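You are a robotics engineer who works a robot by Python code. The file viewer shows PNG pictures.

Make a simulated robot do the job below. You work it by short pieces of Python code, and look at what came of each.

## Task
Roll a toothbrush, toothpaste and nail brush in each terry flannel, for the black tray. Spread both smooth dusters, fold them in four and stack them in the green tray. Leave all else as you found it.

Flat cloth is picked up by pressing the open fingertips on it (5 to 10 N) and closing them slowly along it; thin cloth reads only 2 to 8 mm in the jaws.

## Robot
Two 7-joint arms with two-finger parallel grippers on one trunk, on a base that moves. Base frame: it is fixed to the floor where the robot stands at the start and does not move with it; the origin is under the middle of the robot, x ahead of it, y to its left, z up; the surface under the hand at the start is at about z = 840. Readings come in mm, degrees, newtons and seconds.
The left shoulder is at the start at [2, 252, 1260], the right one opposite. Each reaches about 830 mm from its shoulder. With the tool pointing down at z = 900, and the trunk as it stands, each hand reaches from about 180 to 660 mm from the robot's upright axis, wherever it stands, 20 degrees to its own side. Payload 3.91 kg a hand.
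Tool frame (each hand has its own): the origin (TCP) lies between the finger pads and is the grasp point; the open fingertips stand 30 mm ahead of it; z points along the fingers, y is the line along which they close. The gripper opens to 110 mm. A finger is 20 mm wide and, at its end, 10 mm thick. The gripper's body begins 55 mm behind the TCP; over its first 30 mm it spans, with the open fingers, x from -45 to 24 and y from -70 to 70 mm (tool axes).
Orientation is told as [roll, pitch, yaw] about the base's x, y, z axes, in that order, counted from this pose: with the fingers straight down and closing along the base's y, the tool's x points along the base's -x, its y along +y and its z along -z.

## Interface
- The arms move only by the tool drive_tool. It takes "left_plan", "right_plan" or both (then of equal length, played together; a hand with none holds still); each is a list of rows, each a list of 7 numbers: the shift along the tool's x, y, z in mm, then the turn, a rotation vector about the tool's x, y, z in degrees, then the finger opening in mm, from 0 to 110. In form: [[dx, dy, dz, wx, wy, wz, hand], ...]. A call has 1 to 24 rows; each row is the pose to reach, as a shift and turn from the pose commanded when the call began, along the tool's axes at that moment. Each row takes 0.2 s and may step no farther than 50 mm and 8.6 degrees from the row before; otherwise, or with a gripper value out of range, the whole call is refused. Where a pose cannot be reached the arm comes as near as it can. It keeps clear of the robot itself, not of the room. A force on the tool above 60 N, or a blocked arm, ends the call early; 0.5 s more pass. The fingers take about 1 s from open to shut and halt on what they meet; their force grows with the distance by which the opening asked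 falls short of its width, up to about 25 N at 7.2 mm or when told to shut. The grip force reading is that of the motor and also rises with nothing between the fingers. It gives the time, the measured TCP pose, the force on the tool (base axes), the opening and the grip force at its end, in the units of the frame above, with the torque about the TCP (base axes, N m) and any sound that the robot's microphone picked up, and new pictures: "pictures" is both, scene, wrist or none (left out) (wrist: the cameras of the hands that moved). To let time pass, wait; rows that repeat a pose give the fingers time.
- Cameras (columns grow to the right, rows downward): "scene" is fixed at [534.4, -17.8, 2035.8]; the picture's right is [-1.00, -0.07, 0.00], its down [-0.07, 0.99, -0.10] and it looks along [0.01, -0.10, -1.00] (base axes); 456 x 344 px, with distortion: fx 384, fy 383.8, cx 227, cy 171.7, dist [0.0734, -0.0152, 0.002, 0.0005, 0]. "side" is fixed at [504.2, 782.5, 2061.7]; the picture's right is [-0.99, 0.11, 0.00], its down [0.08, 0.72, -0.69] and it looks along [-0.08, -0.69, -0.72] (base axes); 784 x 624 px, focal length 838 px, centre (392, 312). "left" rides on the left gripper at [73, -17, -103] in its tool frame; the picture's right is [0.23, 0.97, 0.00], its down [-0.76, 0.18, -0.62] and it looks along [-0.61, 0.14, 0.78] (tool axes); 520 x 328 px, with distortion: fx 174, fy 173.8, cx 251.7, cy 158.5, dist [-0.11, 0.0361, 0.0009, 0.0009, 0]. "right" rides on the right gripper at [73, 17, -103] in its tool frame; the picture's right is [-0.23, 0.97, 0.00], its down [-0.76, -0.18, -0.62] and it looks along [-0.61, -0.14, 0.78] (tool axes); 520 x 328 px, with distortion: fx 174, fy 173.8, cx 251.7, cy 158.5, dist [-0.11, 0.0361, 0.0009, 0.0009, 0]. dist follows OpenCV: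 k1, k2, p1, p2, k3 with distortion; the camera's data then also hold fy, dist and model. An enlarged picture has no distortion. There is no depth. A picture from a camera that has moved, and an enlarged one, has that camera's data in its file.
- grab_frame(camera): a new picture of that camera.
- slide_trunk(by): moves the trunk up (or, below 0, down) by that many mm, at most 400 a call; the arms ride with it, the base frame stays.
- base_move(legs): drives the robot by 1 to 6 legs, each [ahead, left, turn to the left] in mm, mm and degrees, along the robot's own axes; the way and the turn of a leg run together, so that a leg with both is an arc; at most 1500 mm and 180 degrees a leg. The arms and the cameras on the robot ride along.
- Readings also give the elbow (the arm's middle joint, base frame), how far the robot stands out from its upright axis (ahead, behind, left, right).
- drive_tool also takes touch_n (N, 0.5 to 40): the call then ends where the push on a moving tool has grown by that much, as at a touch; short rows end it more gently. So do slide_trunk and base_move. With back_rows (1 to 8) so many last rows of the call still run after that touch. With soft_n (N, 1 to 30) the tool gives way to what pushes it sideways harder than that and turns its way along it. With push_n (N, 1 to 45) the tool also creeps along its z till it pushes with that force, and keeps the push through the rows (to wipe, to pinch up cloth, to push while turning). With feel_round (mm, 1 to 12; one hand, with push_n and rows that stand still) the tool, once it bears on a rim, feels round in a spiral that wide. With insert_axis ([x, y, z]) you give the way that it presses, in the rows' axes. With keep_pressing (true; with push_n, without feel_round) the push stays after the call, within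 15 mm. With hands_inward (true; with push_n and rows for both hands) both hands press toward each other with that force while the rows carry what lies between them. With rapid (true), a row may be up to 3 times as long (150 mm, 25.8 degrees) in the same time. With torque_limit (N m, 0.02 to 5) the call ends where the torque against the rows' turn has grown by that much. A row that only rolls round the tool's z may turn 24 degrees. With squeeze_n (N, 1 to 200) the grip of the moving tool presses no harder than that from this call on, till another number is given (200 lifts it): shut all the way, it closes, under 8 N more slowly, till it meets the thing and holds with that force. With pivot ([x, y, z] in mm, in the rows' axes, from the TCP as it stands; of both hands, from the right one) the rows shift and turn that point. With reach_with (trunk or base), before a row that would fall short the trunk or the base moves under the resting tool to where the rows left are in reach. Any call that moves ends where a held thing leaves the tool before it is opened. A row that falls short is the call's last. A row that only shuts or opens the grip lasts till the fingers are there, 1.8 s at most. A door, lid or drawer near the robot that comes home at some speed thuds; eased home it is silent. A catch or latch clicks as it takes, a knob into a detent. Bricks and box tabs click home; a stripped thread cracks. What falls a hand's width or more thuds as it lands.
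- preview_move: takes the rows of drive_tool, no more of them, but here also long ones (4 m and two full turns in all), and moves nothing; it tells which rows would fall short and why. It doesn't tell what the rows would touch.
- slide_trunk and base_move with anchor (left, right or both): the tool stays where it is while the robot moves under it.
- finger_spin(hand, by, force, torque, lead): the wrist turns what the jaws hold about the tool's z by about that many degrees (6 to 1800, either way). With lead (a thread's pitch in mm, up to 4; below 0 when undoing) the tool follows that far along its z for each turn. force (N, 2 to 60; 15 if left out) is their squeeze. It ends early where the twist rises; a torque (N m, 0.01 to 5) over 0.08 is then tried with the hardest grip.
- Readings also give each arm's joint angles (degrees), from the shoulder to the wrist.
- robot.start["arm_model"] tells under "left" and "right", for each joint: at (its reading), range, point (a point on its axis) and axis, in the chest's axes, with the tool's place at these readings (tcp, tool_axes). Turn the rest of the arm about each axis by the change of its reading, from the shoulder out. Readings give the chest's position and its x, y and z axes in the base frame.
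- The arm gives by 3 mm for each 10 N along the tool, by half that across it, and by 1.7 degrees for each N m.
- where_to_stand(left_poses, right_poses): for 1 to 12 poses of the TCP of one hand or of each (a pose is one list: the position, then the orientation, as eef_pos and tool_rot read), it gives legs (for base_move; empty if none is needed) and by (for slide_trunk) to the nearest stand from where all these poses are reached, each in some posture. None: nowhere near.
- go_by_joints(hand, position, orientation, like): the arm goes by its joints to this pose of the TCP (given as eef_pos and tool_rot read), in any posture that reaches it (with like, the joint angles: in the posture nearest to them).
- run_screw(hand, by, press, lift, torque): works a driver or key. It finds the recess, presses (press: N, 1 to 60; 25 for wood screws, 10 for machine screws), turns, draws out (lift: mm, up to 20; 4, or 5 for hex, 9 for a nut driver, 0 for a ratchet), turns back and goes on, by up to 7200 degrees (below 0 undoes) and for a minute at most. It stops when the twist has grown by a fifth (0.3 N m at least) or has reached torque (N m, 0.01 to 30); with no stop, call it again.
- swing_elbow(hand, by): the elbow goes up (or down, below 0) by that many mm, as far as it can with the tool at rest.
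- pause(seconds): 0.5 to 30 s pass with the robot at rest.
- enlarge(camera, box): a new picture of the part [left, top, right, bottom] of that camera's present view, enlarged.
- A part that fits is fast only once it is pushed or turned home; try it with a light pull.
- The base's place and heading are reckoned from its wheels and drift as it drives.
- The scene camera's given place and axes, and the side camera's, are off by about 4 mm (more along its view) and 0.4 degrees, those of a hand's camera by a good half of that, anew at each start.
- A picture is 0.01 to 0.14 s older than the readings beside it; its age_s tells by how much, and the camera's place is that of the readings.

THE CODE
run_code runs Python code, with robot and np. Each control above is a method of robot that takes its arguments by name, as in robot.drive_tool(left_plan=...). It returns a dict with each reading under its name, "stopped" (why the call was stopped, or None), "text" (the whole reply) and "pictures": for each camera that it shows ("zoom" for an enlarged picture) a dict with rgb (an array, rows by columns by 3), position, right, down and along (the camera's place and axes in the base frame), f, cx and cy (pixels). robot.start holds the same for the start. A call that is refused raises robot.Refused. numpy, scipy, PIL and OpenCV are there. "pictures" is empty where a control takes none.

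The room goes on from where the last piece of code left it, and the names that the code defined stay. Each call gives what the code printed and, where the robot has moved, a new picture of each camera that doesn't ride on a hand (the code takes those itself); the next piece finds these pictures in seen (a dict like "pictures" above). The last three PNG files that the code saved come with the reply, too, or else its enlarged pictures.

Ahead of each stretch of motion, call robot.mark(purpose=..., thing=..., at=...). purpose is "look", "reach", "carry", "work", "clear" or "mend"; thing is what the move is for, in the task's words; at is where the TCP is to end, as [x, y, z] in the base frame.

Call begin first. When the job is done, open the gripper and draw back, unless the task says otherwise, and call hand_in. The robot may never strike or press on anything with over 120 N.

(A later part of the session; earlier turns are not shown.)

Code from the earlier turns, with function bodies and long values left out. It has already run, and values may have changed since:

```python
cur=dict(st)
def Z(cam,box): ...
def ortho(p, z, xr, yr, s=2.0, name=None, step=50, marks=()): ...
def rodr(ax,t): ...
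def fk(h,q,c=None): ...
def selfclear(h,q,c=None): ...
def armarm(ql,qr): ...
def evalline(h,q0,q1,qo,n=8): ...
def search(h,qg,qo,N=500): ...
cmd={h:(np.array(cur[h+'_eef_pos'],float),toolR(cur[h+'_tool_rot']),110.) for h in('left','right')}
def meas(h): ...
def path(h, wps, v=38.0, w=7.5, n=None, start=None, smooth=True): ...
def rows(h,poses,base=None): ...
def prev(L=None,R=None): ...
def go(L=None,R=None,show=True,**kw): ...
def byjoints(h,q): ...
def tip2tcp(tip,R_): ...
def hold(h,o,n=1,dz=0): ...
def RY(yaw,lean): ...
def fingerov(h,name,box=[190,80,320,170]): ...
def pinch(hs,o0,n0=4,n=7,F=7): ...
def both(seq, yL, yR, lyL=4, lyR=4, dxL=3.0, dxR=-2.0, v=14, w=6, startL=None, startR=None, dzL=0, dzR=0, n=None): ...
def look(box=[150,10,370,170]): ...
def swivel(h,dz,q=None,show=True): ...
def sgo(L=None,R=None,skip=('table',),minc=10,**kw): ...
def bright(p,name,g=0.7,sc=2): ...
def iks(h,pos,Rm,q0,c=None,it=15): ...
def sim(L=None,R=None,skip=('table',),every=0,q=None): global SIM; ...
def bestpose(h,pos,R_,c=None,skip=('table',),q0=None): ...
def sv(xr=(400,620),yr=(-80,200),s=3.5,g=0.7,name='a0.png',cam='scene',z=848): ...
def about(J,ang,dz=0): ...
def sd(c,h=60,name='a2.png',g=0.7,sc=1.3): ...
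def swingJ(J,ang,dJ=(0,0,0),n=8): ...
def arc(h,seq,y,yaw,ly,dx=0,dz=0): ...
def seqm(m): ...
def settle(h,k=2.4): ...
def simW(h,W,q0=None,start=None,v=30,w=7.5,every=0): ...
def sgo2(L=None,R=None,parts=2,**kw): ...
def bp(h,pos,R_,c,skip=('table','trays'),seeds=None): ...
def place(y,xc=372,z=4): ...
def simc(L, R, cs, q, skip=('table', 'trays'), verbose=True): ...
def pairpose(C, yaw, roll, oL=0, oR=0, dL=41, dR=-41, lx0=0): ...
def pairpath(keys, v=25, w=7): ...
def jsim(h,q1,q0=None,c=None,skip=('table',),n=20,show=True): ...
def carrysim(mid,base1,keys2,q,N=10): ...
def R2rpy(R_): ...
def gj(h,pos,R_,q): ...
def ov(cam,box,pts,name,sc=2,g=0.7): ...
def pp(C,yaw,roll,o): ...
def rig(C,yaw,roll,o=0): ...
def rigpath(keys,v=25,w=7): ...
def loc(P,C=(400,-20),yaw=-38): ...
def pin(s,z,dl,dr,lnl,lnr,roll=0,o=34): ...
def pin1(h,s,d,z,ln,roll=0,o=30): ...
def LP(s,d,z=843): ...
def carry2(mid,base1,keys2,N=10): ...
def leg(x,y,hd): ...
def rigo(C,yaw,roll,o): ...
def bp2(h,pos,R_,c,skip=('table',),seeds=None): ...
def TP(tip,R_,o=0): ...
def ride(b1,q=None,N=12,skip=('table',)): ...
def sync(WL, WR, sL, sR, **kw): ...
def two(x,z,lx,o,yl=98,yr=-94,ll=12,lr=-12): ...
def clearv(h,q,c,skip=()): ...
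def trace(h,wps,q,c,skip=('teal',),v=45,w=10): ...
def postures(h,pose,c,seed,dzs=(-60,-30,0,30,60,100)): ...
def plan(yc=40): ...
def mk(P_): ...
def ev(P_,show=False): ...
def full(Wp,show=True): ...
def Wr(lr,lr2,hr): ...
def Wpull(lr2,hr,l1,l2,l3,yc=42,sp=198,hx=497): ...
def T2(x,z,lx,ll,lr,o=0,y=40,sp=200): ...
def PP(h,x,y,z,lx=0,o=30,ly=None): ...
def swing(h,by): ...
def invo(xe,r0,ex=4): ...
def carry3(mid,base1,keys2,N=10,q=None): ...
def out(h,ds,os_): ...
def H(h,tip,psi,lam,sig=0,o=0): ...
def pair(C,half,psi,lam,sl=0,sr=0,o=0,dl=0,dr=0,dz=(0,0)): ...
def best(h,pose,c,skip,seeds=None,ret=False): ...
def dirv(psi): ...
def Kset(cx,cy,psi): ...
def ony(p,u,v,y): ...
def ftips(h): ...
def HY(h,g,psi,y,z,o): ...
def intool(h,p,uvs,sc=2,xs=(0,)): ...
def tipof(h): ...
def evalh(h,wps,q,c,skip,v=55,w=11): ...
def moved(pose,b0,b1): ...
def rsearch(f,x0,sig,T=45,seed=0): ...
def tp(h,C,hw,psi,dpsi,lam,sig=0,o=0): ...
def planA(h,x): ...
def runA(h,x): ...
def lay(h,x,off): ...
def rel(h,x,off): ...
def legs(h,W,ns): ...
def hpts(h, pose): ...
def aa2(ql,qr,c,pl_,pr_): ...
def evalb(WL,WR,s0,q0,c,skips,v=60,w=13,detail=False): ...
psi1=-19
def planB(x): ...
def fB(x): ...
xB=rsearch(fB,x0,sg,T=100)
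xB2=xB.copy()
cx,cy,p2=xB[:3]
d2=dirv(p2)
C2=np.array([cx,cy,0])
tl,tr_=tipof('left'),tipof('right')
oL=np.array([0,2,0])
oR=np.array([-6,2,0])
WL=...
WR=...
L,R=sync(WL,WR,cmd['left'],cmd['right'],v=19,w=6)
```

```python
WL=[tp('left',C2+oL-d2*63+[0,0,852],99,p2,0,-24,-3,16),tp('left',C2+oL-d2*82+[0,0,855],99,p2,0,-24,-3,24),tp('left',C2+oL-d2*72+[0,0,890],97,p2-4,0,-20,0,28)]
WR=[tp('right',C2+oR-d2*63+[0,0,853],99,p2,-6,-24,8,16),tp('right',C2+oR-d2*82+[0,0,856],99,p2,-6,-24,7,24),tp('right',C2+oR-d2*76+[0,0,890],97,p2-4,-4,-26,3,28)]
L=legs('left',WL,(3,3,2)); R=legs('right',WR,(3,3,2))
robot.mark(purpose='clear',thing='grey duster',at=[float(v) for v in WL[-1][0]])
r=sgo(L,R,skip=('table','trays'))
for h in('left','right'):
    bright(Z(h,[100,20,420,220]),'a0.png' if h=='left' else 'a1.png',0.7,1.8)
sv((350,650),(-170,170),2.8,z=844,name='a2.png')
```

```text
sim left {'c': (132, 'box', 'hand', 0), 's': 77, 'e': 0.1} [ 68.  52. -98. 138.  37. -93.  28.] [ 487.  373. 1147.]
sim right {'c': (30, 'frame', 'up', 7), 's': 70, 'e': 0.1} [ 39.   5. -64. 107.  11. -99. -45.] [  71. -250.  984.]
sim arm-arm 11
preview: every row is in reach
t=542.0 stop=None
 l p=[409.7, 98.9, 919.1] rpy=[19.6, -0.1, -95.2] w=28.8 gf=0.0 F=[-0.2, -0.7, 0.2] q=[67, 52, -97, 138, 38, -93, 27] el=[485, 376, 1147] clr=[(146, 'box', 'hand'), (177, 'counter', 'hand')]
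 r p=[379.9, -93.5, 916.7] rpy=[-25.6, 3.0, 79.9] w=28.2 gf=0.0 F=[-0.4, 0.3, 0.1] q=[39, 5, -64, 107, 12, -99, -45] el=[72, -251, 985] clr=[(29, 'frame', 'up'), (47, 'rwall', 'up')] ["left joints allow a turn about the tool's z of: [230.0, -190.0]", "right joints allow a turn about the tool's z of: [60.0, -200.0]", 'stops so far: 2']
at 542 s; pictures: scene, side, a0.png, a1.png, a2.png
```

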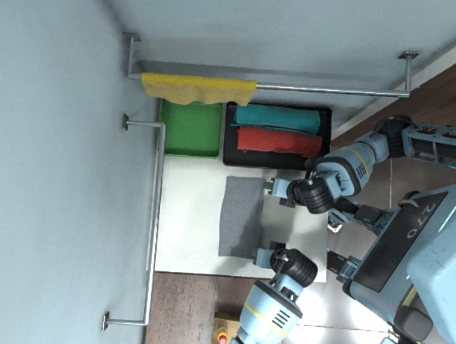

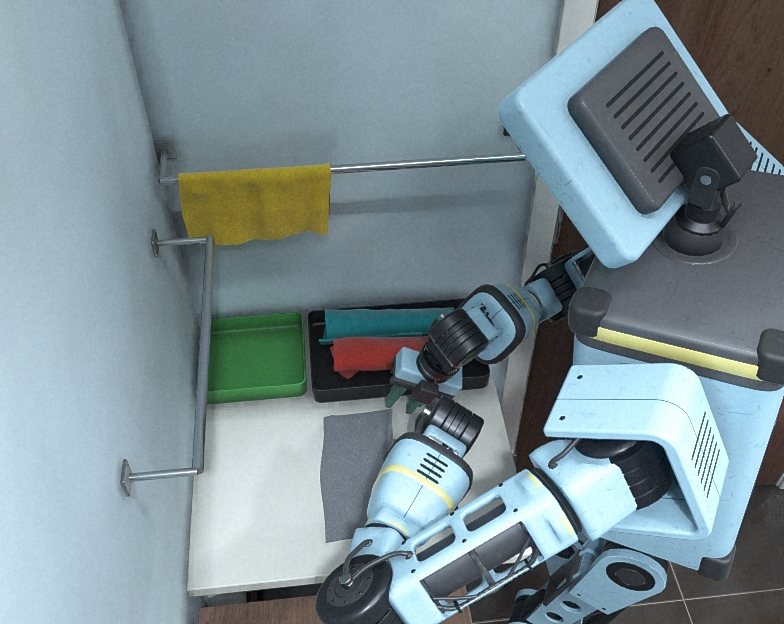

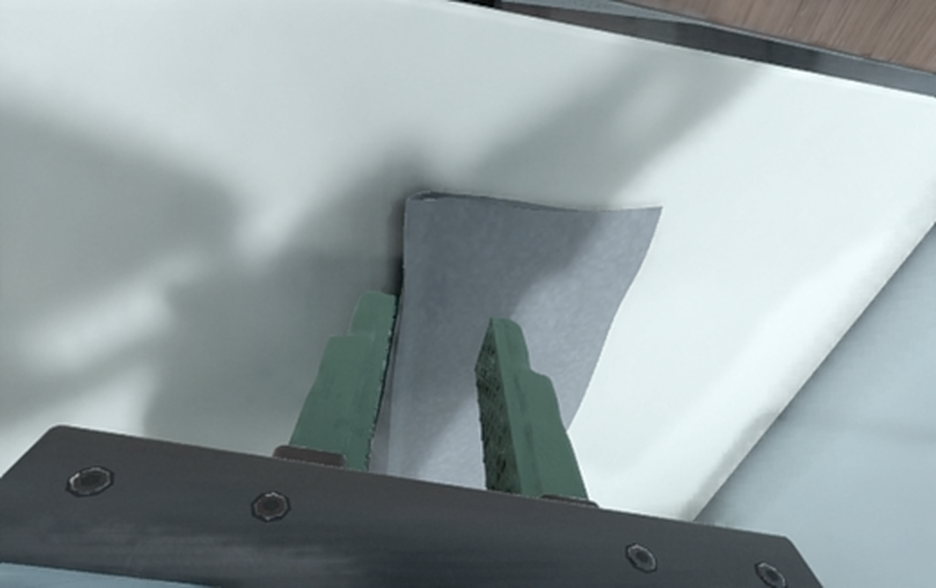

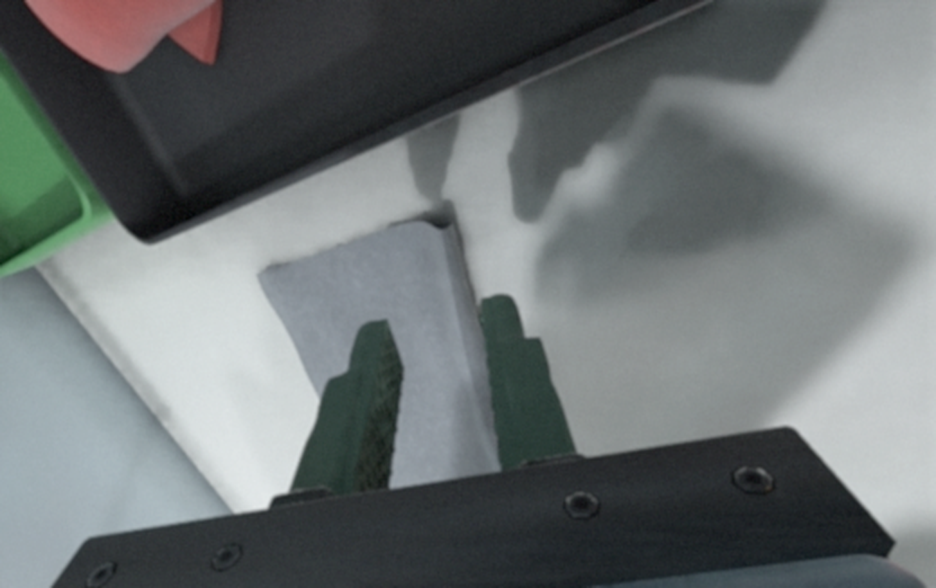

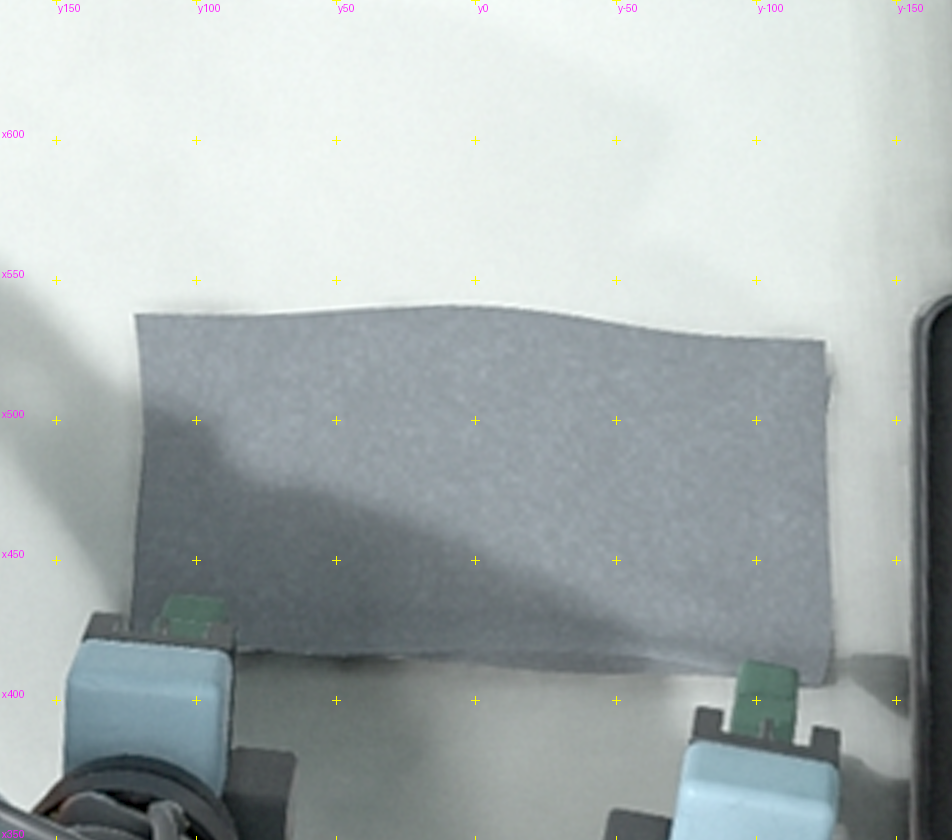

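```python
sv((530,770),(-375,-145),3.6,z=875,name='a0.png',cam='side'); sv((530,770),(-375,-145),3.6,z=842,name='a1.png',cam='side'); sv((530,770),(-375,-145),3.6,z=875,name='a2.png',cam='scene')
```

```text
at 542 s; pictures: a0.png, a1.png, a2.png
```

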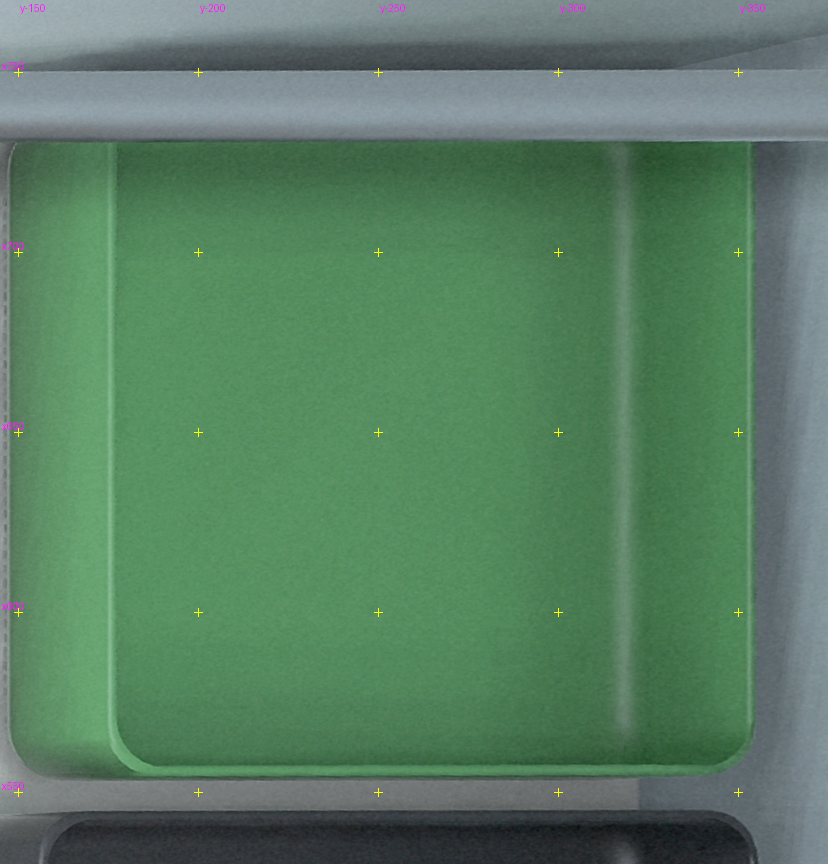

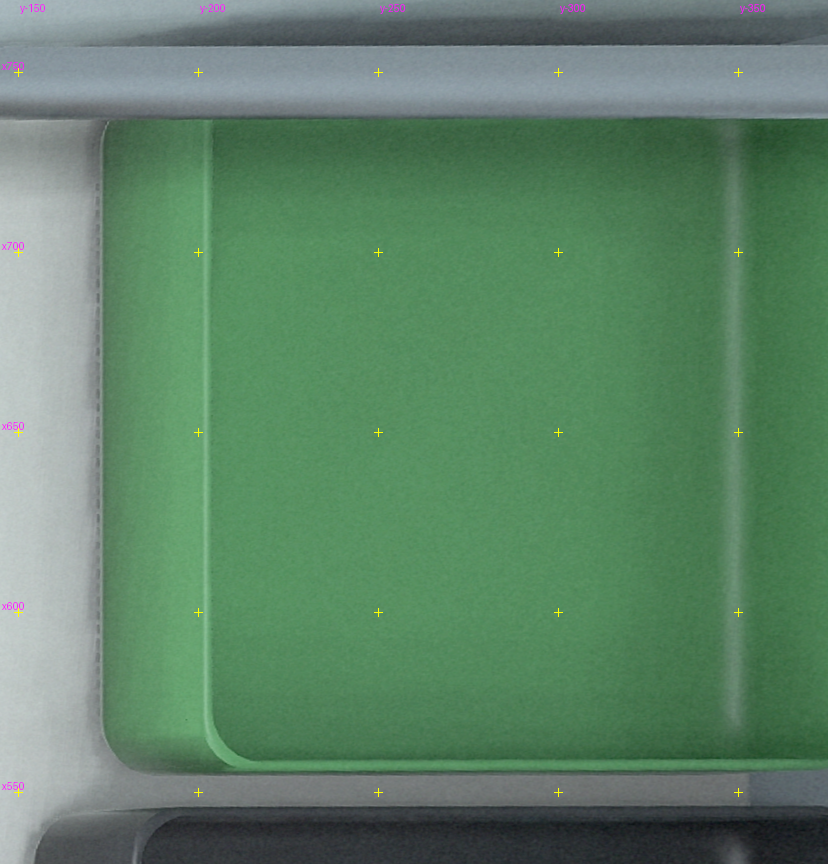

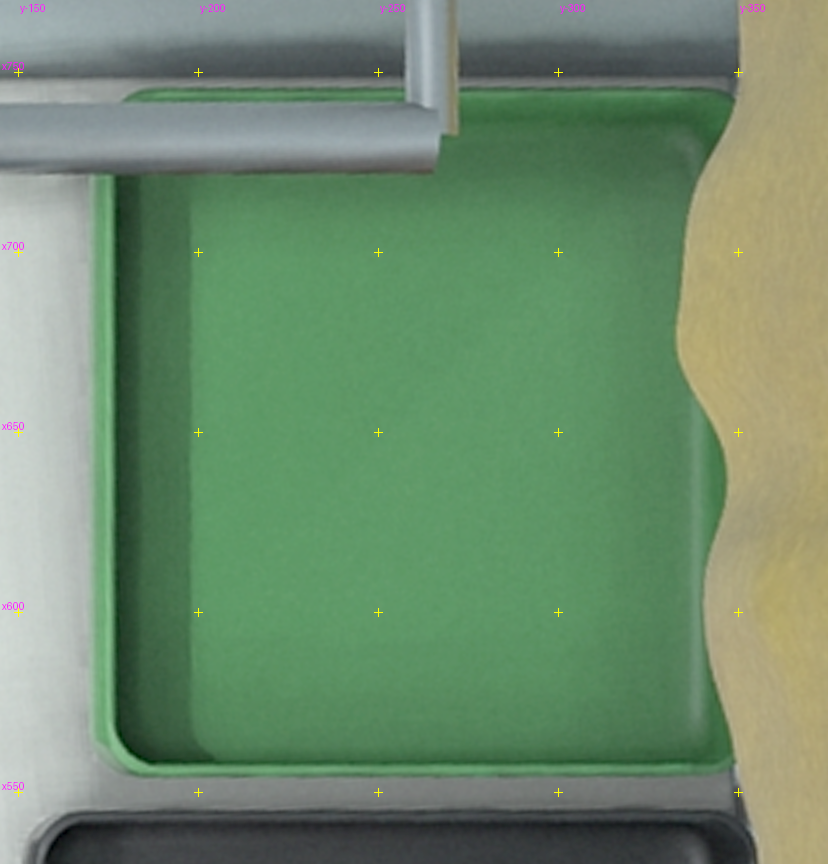

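```python
OF={'left':np.array([0,3.5,0]),'right':np.array([-7,1,0])}
P2={'left':np.array([516.5,-4.2,0]),'right':np.array([429,-0.8,0])}; ps2=-92
TX={'left':680,'right':592}; SGT={'left':-17,'right':-33}; SGP={'left':-2,'right':-20}
def planC(x,dz=0):
    W={}
    for h,y in(('left',x[:12]),('right',x[12:])):
        o_=OF[h]; s=1 if h=='left' else -1; zt=(854 if h=='left' else 857)+dz
        W[h]=[tp(h,[450,0,898],76,-38,y[0],y[1],y[2],30),H(h,P2[h]+o_+[0,0,882],ps2,0,SGP[h],30),H(h,P2[h]+o_+[0,0,845],ps2,0,SGP[h],30),
              H(h,P2[h]+o_+[8,-10,938],ps2,y[3],SGP[h]+y[4]),H(h,np.array([TX[h]-62,-130,992])+o_,-90+y[5],y[6],SGT[h]+y[7]),H(h,np.array([TX[h],-300,985])+o_,-90+y[8],y[9],SGT[h]),H(h,np.array([TX[h],-333,962+dz])+o_,-90+y[8],y[9]+y[10],SGT[h]),
              H(h,np.array([TX[h],-224,zt])+o_,-90+y[11],-26,SGT[h]),H(h,np.array([TX[h],-206,zt+12])+o_,-90+y[11],-26,SGT[h],14),H(h,np.array([TX[h]-15,-175,925])+o_,-90+y[11],-30,SGT[h],20)]
    return W['left'],W['right']
xC0=np.array([0,-15,8, -12,-2, 0,-42,5, 0,-60,0, 0,   8,-28,-12, -3,-3, -4,-25,2, 0,-62,0, -2.])
sC=np.array([10,10,8, 8,4, 6,10,4, 5,7,4, 3]*2,float)
q0={h:cur[h+'_joint angles'] for h in cmd}
def fC(x):
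    o,q=evalb(*planC(x),cmd,q0,None,('table','trays'),v=60,w=14); o=np.minimum(o,40)
    return o.min(axis=0).sum()*.7+o.mean()*1.5-(((x-xC0)/sC)**2).sum()*.3
xC=rsearch(fC,xC0,sC,T=70); print(xC[:12].round(),xC[12:].round())
o,q=evalb(*planC(xC),cmd,q0,None,('table','trays'),v=30,w=7,detail=True)
```

```text
evals 302 score 115.3
[ -9.  -6.  -5. -11.   4.   1. -55.   5.   1. -60.  -2.  -2.] [ 14. -18.  -4.  -7.   0.  -6. -33.   1.  -2. -73.  -1.  -2.]
0 (40, 'jl') (37, 'frame up') 70 [80, 52, -97, 119, 63, -78, -32] [43, -2, -64, 99, 19, -103, -29] [109, -226, 1001]
1 (52, 'err') (40, 'self') 50 [84, 40, -100, 101, 74, -74, -85] [36, -11, -62, 92, 10, -98, 35] [107, -164, 988]
2 (54, 'err') (44, 'self') 57 [80, 39, -102, 98, 71, -71, -85] [34, -10, -63, 88, 9, -92, 35] [97, -164, 981]
3 (54, 'err') (48, 'self') 58 [86, 47, -94, 105, 81, -69, -91] [58, -9, -75, 92, 29, -103, 52] [175, -217, 1063]
4 (54, 'err') (43, 'frame up') 46 [74, 48, -83, 97, 59, -26, -81] [73, -9, -83, 78, 21, -101, 43] [210, -240, 1135]
5 (33, 'bwall hand') (31, 'frame up') 44 [78, 15, -86, 52, 77, -16, -99] [78, -8, -105, 53, 5, -85, 29] [213, -248, 1149]
6 (33, 'bwall hand') (30, 'frame up') 34 [74, 4, -77, 33, 99, -16, -132] [76, -7, -106, 48, 3, -80, 31] [207, -253, 1138]
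7 (28, 'bwall hand') (30, 'frame up') 35 [79, 7, -99, 35, 85, -38, -114] [68, -6, -88, 51, 23, -63, 36] [192, -249, 1106]
8 (28, 'bwall hand') (36, 'frame up') 43 [81, 13, -102, 46, 82, -39, -106] [69, -7, -88, 53, 23, -65, 37] [196, -245, 1109]
9 (32, 'bwall hand') (30, 'frame up') 51 [88, 26, -104, 70, 74, -39, -92] [72, -7, -88, 65, 22, -79, 40] [202, -252, 1127]
at 542 s; pictures: none, as the robot has not moved
```

```python
WLc,WRc=planC(xC)
WL=WLc[:2]+[H('left',P2['left']+OF['left']+[0,0,853],ps2,0,SGP['left'],30)]; WR=WRc[:2]+[H('right',P2['right']+OF['right']+[0,0,858],ps2,0,SGP['right'],30)]
L,R=sync(WL[:2],WR[:2],cmd['left'],cmd['right'],v=30,w=8.3); l,r_=sync(WL[2:],WR[2:],WL[1],WR[1],v=15,w=7); L+=l; R+=r_; print(len(L))
robot.mark(purpose='reach',thing='grey duster',at=[float(v) for v in WL[-1][0]])
r=sgo(L,R,skip=('table','trays'))
pl=Z('left',[0,0,520,260]); pr=Z('right',[0,0,520,260])
ortho(pr,845,(380,560),(-150,150),3.0,'a1.png',50); ortho(pl,845,(420,600),(-150,150),3.0,'a0.png',50)
sd([475,0,880],110,'a2.png')
```

```text
17
sim left {'c': (89, 'brail', 'fore', 14), 's': 116, 'e': 0.3} [  81.   39. -102.   99.   72.  -71.  -85.] [ 512.  289. 1180.]
sim right {'c': (38, 'frame', 'up', 0), 's': 22, 'e': 0.2} [ 37.  -9. -65.  89.  12. -94.  38.] [ 105. -174.  988.]
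sim arm-arm 20
preview: every row is in reach
t=544.8 stop=stopped in row 7 (right hand): the arm was blocked; the commanded pose is now the measured one
 l p=[479.4, 68.0, 927.8] rpy=[8.7, 4.8, -129.7] w=28.8 gf=0.1 F=[-0.3, -0.6, -0.5] q=[79, 53, -97, 123, 59, -79, -23] el=[500, 369, 1188] clr=[(127, 'brail', 'fore'), (186, 'box', 'hand')]
 r p=[391.8, -63.0, 924.4] rpy=[-19.6, -2.3, 69.2] w=31.2 gf=0.1 F=[-0.4, 0.5, 0.4] q=[65, 5, -87, 100, 40, -90, -10] el=[155, -301, 1088] clr=[(-21, 'frame', 'up'), (-3, 'rwall', 'up')] ["left joints allow a turn about the tool's z of: [160.0, -230.0]", "right joints allow a turn about the tool's z of: [150.0, -190.0]", 'the right forearm leant on something, up to 16 N', 'stops so far: 3', 'stopped in row 7 (right hand): the arm was blocked; the commanded pose is now the measured one']
at 545 s; pictures: scene, side, a1.png, a0.png, a2.png
```

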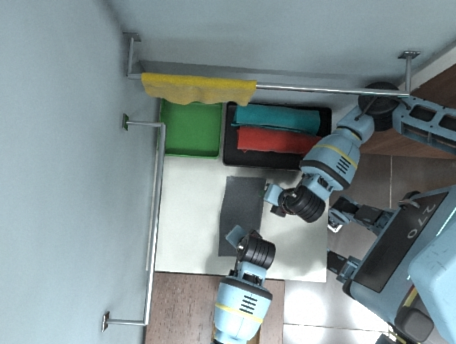

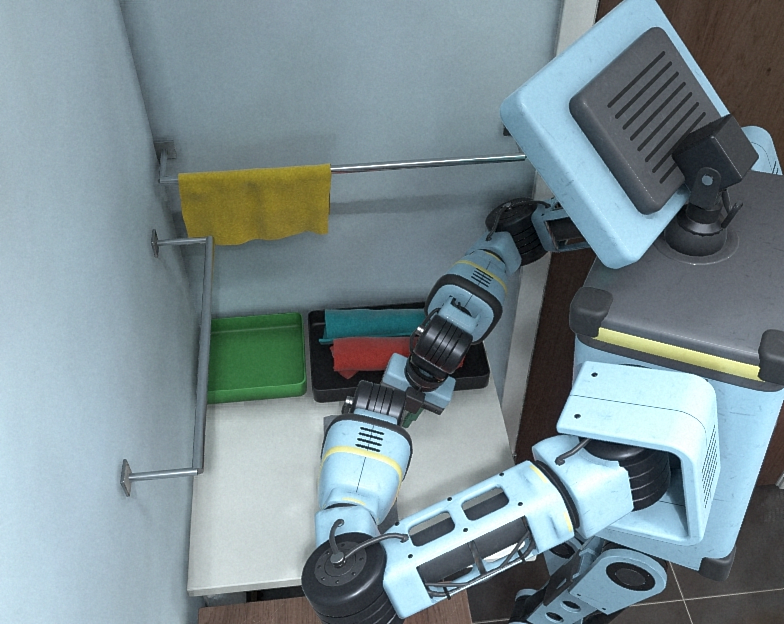

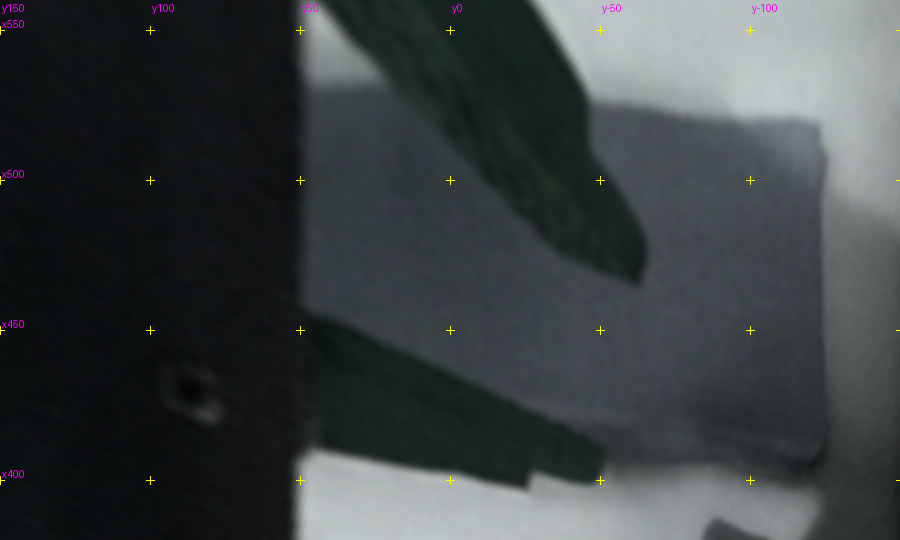

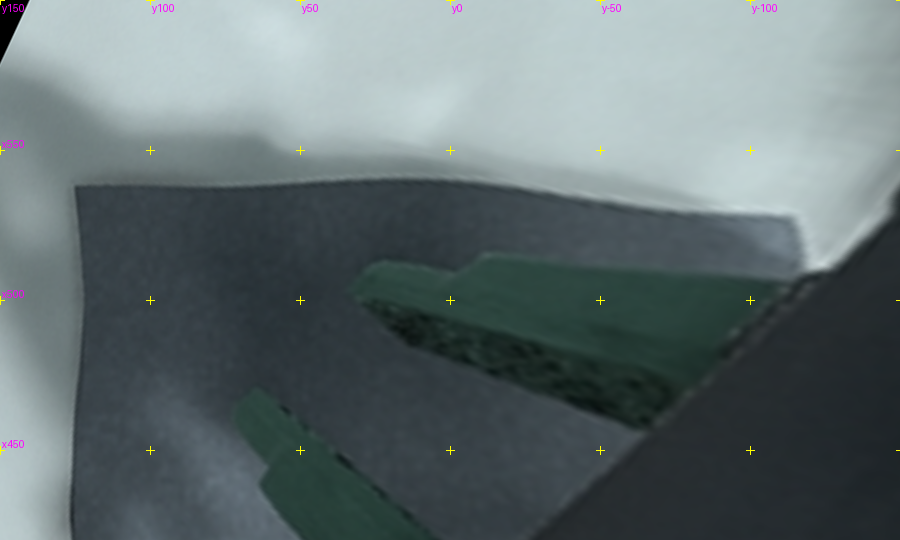

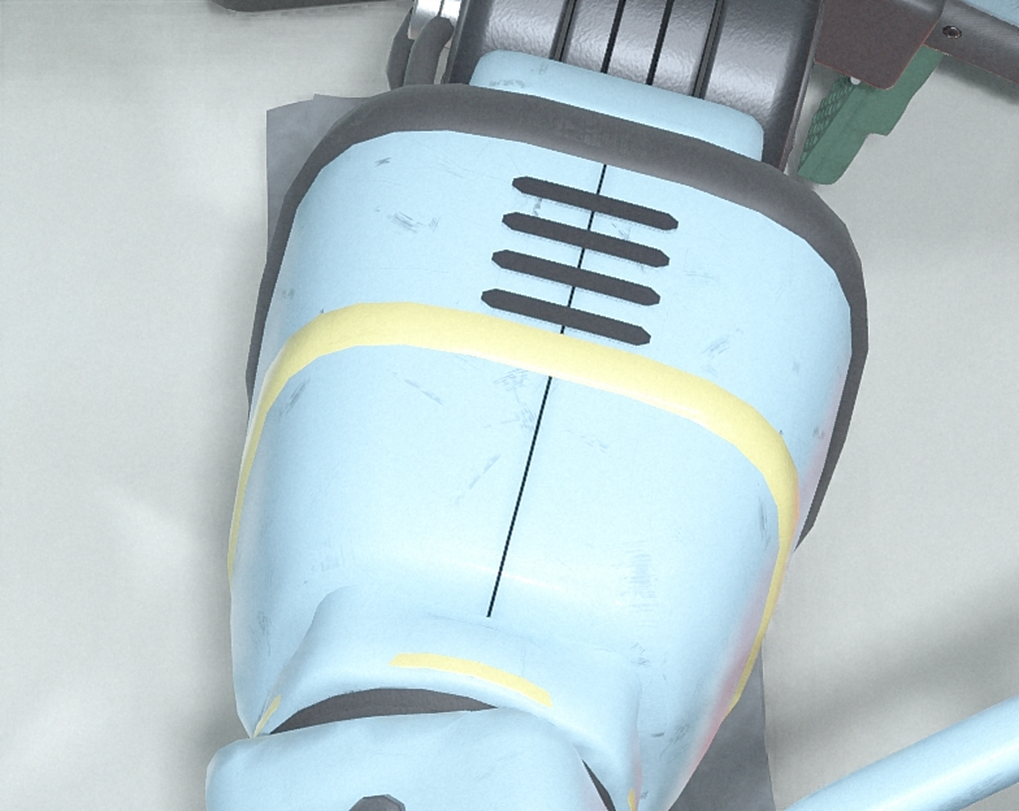

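```python
for h in cmd: cmd[h]=meas(h)+(30,)
q0={h:cur[h+'_joint angles'] for h in cmd}
print(selfclear('right',np.array(q0['right'])))
for qq in ([35,-8,-63,122,-60,-105,-46],[24,0,-54,105,7,-90,-51],[49,-12,-49,64,31,-96,-53],[51,-4,-63,90,4,-80,-47],[39,5,-64,107,12,-99,-45]):
    q=np.array(qq,float); P,Rr,_=fk('right',q); s=''
    for k in range(0,8):
        q,e,er=iks('right',P[7],Rr@rodr([0,0,1],np.radians(10*k)),q); s+=' (%d j2 %d j6 %d j7 %d)'%(selfclear('right',q),q[1],q[5],q[6])
    print(s)
WL,WR=planC(xC)
o,q=evalb(WL[1:],WR[1:],cmd,q0,None,('table','trays'),v=30,w=7,detail=True)
```

```text
130
 (28 j2 -8 j6 -105 j7 -46) (20 j2 -8 j6 -103 j7 -37) (12 j2 -9 j6 -101 j7 -28) (5 j2 -10 j6 -99 j7 -18) (5 j2 -10 j6 -99 j7 -8) (5 j2 -10 j6 -99 j7 1) (5 j2 -10 j6 -99 j7 11) (5 j2 -10 j6 -99 j7 21)
 (32 j2 0 j6 -90 j7 -51) (21 j2 -1 j6 -90 j7 -44) (10 j2 -3 j6 -90 j7 -37) (-4 j2 -6 j6 -90 j7 -31) (-21 j2 -8 j6 -90 j7 -24) (-37 j2 -10 j6 -90 j7 -18) (-37 j2 -10 j6 -90 j7 -8) (-37 j2 -10 j6 -90 j7 1)
 (65 j2 -12 j6 -96 j7 -53) (65 j2 -12 j6 -96 j7 -43) (65 j2 -12 j6 -96 j7 -33) (65 j2 -12 j6 -96 j7 -23) (64 j2 -12 j6 -96 j7 -13) (64 j2 -12 j6 -96 j7 -3) (64 j2 -12 j6 -96 j7 6) (64 j2 -12 j6 -96 j7 16)
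 (84 j2 -4 j6 -80 j7 -47) (75 j2 -5 j6 -80 j7 -40) (65 j2 -6 j6 -80 j7 -33) (56 j2 -8 j6 -80 j7 -26) (46 j2 -10 j6 -79 j7 -19) (46 j2 -10 j6 -79 j7 -9) (46 j2 -10 j6 -79 j7 0) (46 j2 -10 j6 -79 j7 10)
 (80 j2 5 j6 -99 j7 -45) (71 j2 3 j6 -99 j7 -38) (60 j2 2 j6 -100 j7 -31) (50 j2 0 j6 -100 j7 -24) (39 j2 0 j6 -100 j7 -17) (27 j2 -2 j6 -100 j7 -10) (15 j2 -4 j6 -100 j7 -3) (3 j2 -6 j6 -100 j7 2)
0 (52, 'err') (-14, 'frame up') 49 [84, 40, -100, 101, 74, -74, -85] [47, -7, -73, 92, 23, -94, 48] [135, -211, 1019]
1 (54, 'err') (54, 'err') 57 [80, 38, -102, 97, 71, -70, -85] [45, -6, -75, 88, 22, -89, 48] [126, -209, 1010]
2 (54, 'err') (50, 'frame up') 58 [86, 47, -95, 105, 81, -69, -91] [62, -8, -80, 92, 35, -100, 56] [184, -230, 1084]
3 (54, 'err') (37, 'rrail_s up') 46 [74, 48, -84, 97, 59, -26, -81] [76, -9, -87, 78, 25, -99, 46] [214, -244, 1151]
4 (33, 'bwall hand') (24, 'rrail_s up') 44 [78, 15, -86, 51, 78, -16, -100] [80, -9, -109, 53, 9, -85, 32] [216, -246, 1159]
5 (33, 'bwall hand') (33, 'frame up') 33 [74, 4, -76, 32, 99, -16, -134] [78, -8, -111, 48, 7, -79, 33] [210, -251, 1147]
6 (28, 'bwall hand') (30, 'frame up') 34 [79, 7, -99, 34, 85, -38, -114] [70, -6, -92, 51, 26, -61, 39] [196, -251, 1115]
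7 (28, 'bwall hand') (35, 'frame up') 42 [81, 13, -102, 45, 82, -39, -107] [71, -7, -92, 53, 26, -64, 40] [199, -246, 1119]
8 (32, 'bwall hand') (29, 'frame up') 50 [88, 26, -104, 69, 74, -39, -92] [75, -7, -92, 65, 26, -77, 42] [206, -254, 1140]
at 545 s; pictures: none, as the robot has not moved
```

```python
WL=[WLc[1],H('left',P2['left']+OF['left']+[0,0,853],ps2,0,SGP['left'],30)]; WR=[WRc[1],H('right',P2['right']+OF['right']+[0,0,858],ps2,0,SGP['right'],30)]
L,R=sync(WL[:1],WR[:1],cmd['left'],cmd['right'],v=30,w=8.3); l,r_=sync(WL[1:],WR[1:],WL[0],WR[0],v=15,w=7); L+=l; R+=r_; print(len(L))
sim(L,R,('table','trays'),every=2)
robot.mark(purpose='reach',thing='grey duster',at=[float(v) for v in WL[-1][0]])
r=go(L[:4],R[:4])
if not r['stopped'] and cur['right_elbow'][1]>-275:
    r=go(L[4:],R[4:])
pl=Z('left',[0,0,520,260]); pr=Z('right',[0,0,520,260])
ortho(pr,845,(380,560),(-150,150),3.0,'a1.png',50); ortho(pl,845,(420,600),(-150,150),3.0,'a0.png',50)
sd([475,0,880],110,'a2.png')
```

```text
11
0 left [ 79.  52. -98. 121.  60. -78. -29.] [ 502.  362. 1189.] (123, 'brail', 'fore')
0 right [ 63.   4. -85.  99.  39. -91.  -3.] [ 154. -292. 1080.] (-12, 'frame', 'up')
2 left [ 81.  49. -98. 116.  64. -76. -43.] [ 506.  347. 1191.] (114, 'brail', 'fore')
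2 right [ 59.   1. -82.  97.  36. -92.  10.] [ 151. -274. 1063.] (6, 'frame', 'up')
4 left [ 82.  46. -99. 111.  67. -75. -57.] [ 510.  331. 1193.] (105, 'brail', 'fore')
4 right [ 55.  -1. -79.  95.  32. -93.  23.] [ 146. -254. 1047.] (26, 'frame', 'up')
6 left [  83.   43. -100.  106.   71.  -74.  -71.] [ 512.  313. 1194.] (97, 'brail', 'fore')
6 right [ 51.  -4. -76.  93.  28. -94.  35.] [ 141. -233. 1032.] (47, 'frame', 'up')
8 left [  84.   40. -100.  101.   74.  -74.  -85.] [ 514.  294. 1194.] (89, 'brail', 'fore')
8 right [ 47.  -7. -73.  92.  23. -94.  48.] [ 135. -211. 1020.] (69, 'frame', 'up')
10 left [  81.   39. -102.   98.   72.  -71.  -85.] [ 511.  289. 1180.] (102, 'brail', 'fore')
10 right [ 46.  -6. -74.  89.  22. -91.  48.] [ 129. -210. 1013.] (70, 'frame', 'up')
sim left {'c': (89, 'brail', 'fore', 8), 's': 202, 'e': 0.3} [  81.   39. -102.   98.   72.  -71.  -85.] [ 511.  289. 1180.]
sim right {'c': (-12, 'frame', 'up', 0), 's': 62, 'e': 0.2} [ 46.  -6. -74.  89.  22. -91.  48.] [ 129. -210. 1013.]
sim arm-arm 16
t=546.7 stop=None
 l p=[496.2, 36.8, 922.0] rpy=[4.9, 4.6, -152.8] w=28.8 gf=0.1 F=[0.0, -0.3, 0.0] q=[81, 48, -98, 114, 65, -76, -50] el=[508, 341, 1191] clr=[(109, 'brail', 'fore'), (172, 'trays', 'hand')]
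 r p=[401.2, -35.8, 919.9] rpy=[-14.2, -13.0, 39.2] w=31.2 gf=0.0 F=[-0.5, 0.3, 0.3] q=[57, 0, -80, 97, 34, -93, 16] el=[149, -264, 1054] clr=[(16, 'frame', 'up'), (34, 'rwall', 'up')] ["left joints allow a turn about the tool's z of: [130.0, -250.0]", "right joints allow a turn about the tool's z of: [100.0, -220.0]", 'stops so far: 3']
t=548.6 stop=None
 l p=[516.3, -2.0, 884.8] rpy=[0.2, 2.1, 177.8] w=28.8 gf=0.1 F=[0.2, -0.3, 0.1] q=[81, 39, -101, 98, 72, -71, -85] el=[511, 289, 1180] clr=[(100, 'brail', 'fore'), (116, 'trays', 'hand')]
 r p=[412.2, -0.9, 888.3] rpy=[-0.3, -20.2, -2.0] w=31.2 gf=0.2 F=[-0.2, 0.3, 0.0] q=[46, -6, -74, 89, 22, -91, 48] el=[129, -211, 1014] clr=[(69, 'frame', 'up'), (87, 'rwall', 'up')] ["left joints allow a turn about the tool's z of: [90.0, -300.0]", "right joints allow a turn about the tool's z of: [40.0, -180.0]", 'stops so far: 3']
at 549 s; pictures: scene, side, a1.png, a0.png, a2.png
```

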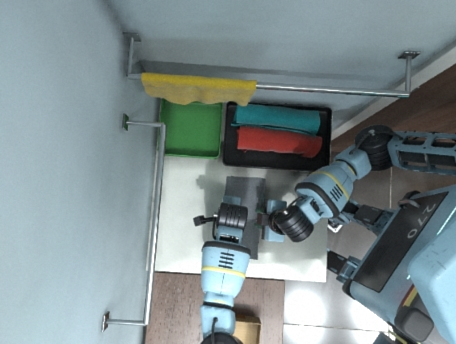

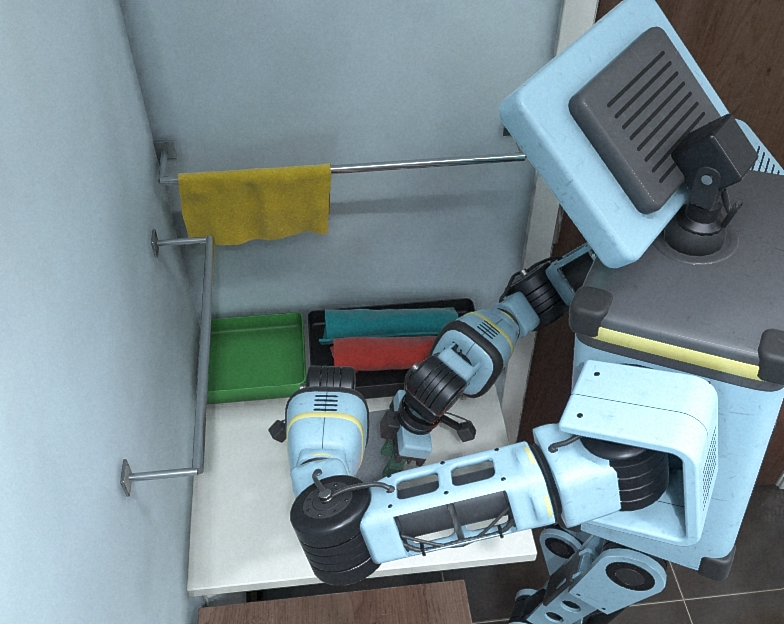

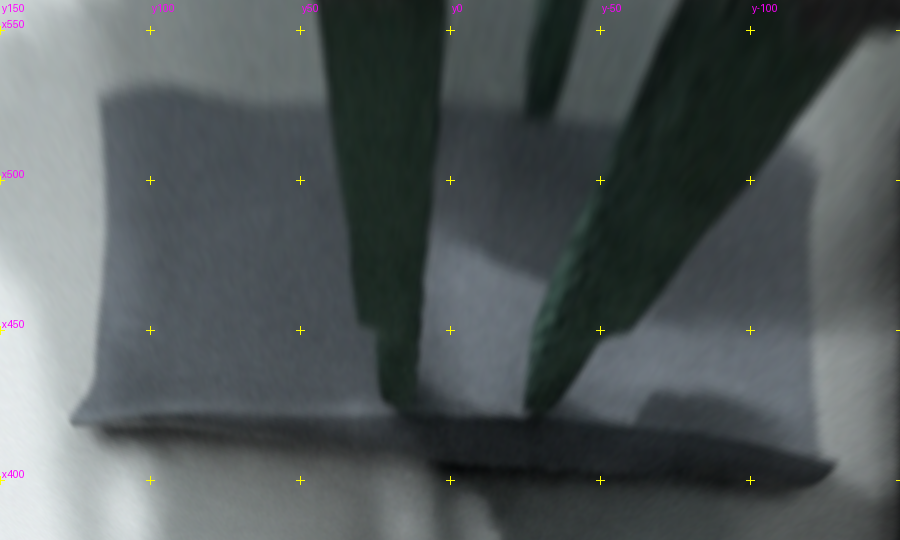

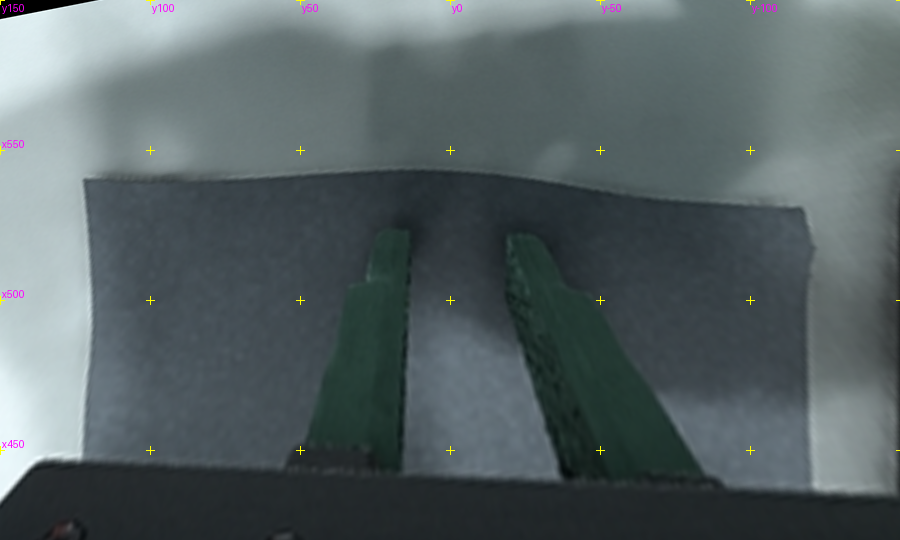

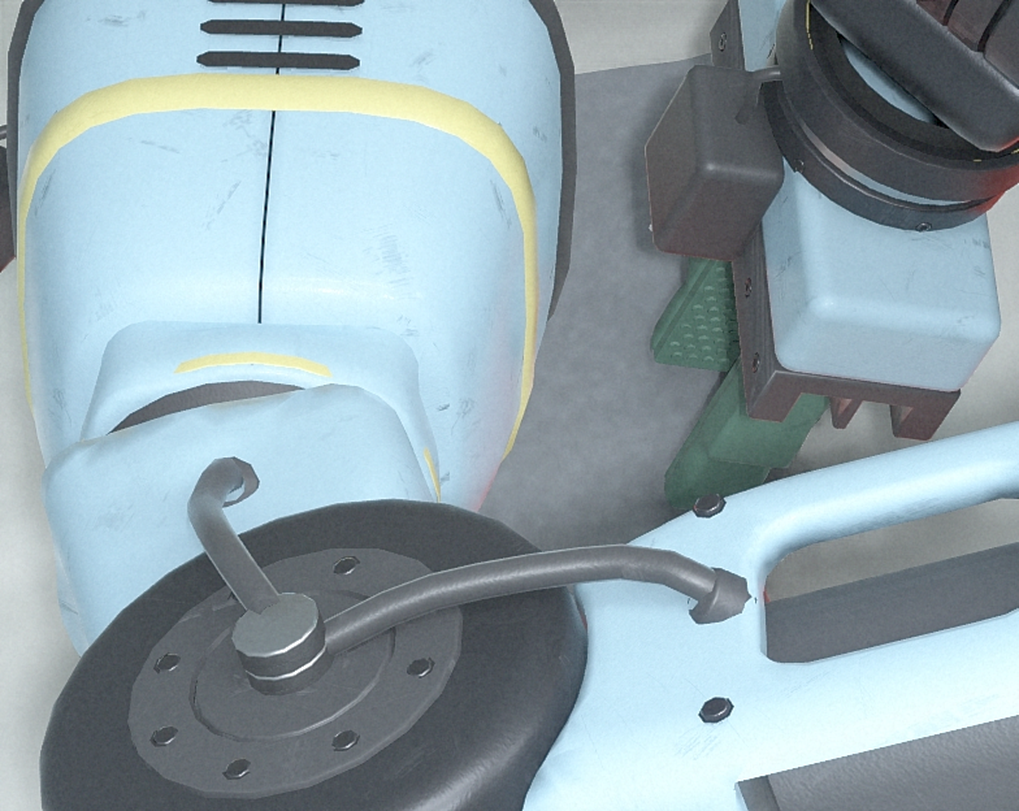

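```python
WL=[H('left',[517.5,0.5,848],ps2,0,-2,34)]; WR=[H('right',[426,-2,853],ps2,0,-19,34)]
L,R=sync(WL,WR,cmd['left'],cmd['right'],v=6,w=7)
robot.mark(purpose='reach',thing='grey duster',at=[float(v) for v in WL[-1][0]])
r=go(L,R,show=False)
r=pinch(['left','right'],34,n0=4,n=8,F=8)
for h in cmd: settle(h)
for h in('left','right'):
    bright(Z(h,[170,50,350,170]),'a0.png' if h=='left' else 'a1.png',0.6,1.8)
sv((350,650),(-170,170),2.8,z=844,name='a2.png')
```

```text
t=552.9 stop=None
 l p=[517.0, -1.4, 871.1] rpy=[0.3, 2.1, 178.0] w=2.0 gf=15.1 F=[-0.2, 0.6, 7.1] q=[79, 38, -101, 97, 71, -70, -86] el=[509, 287, 1173] clr=[(108, 'brail', 'fore'), (109, 'trays', 'hand')]
 r p=[420.7, -2.1, 874.0] rpy=[-0.3, -19.6, -2.0] w=7.2 gf=16.9 F=[-1.0, 0.4, 8.8] q=[46, -7, -74, 85, 22, -88, 46] el=[131, -205, 1014] clr=[(75, 'frame', 'up'), (93, 'rwall', 'up')] ["left joints allow a turn about the tool's z of: [90.0, -300.0]", "right joints allow a turn about the tool's z of: [30.0, -170.0]", 'stops so far: 3']
at 553 s; pictures: scene, side, a0.png, a1.png, a2.png
```

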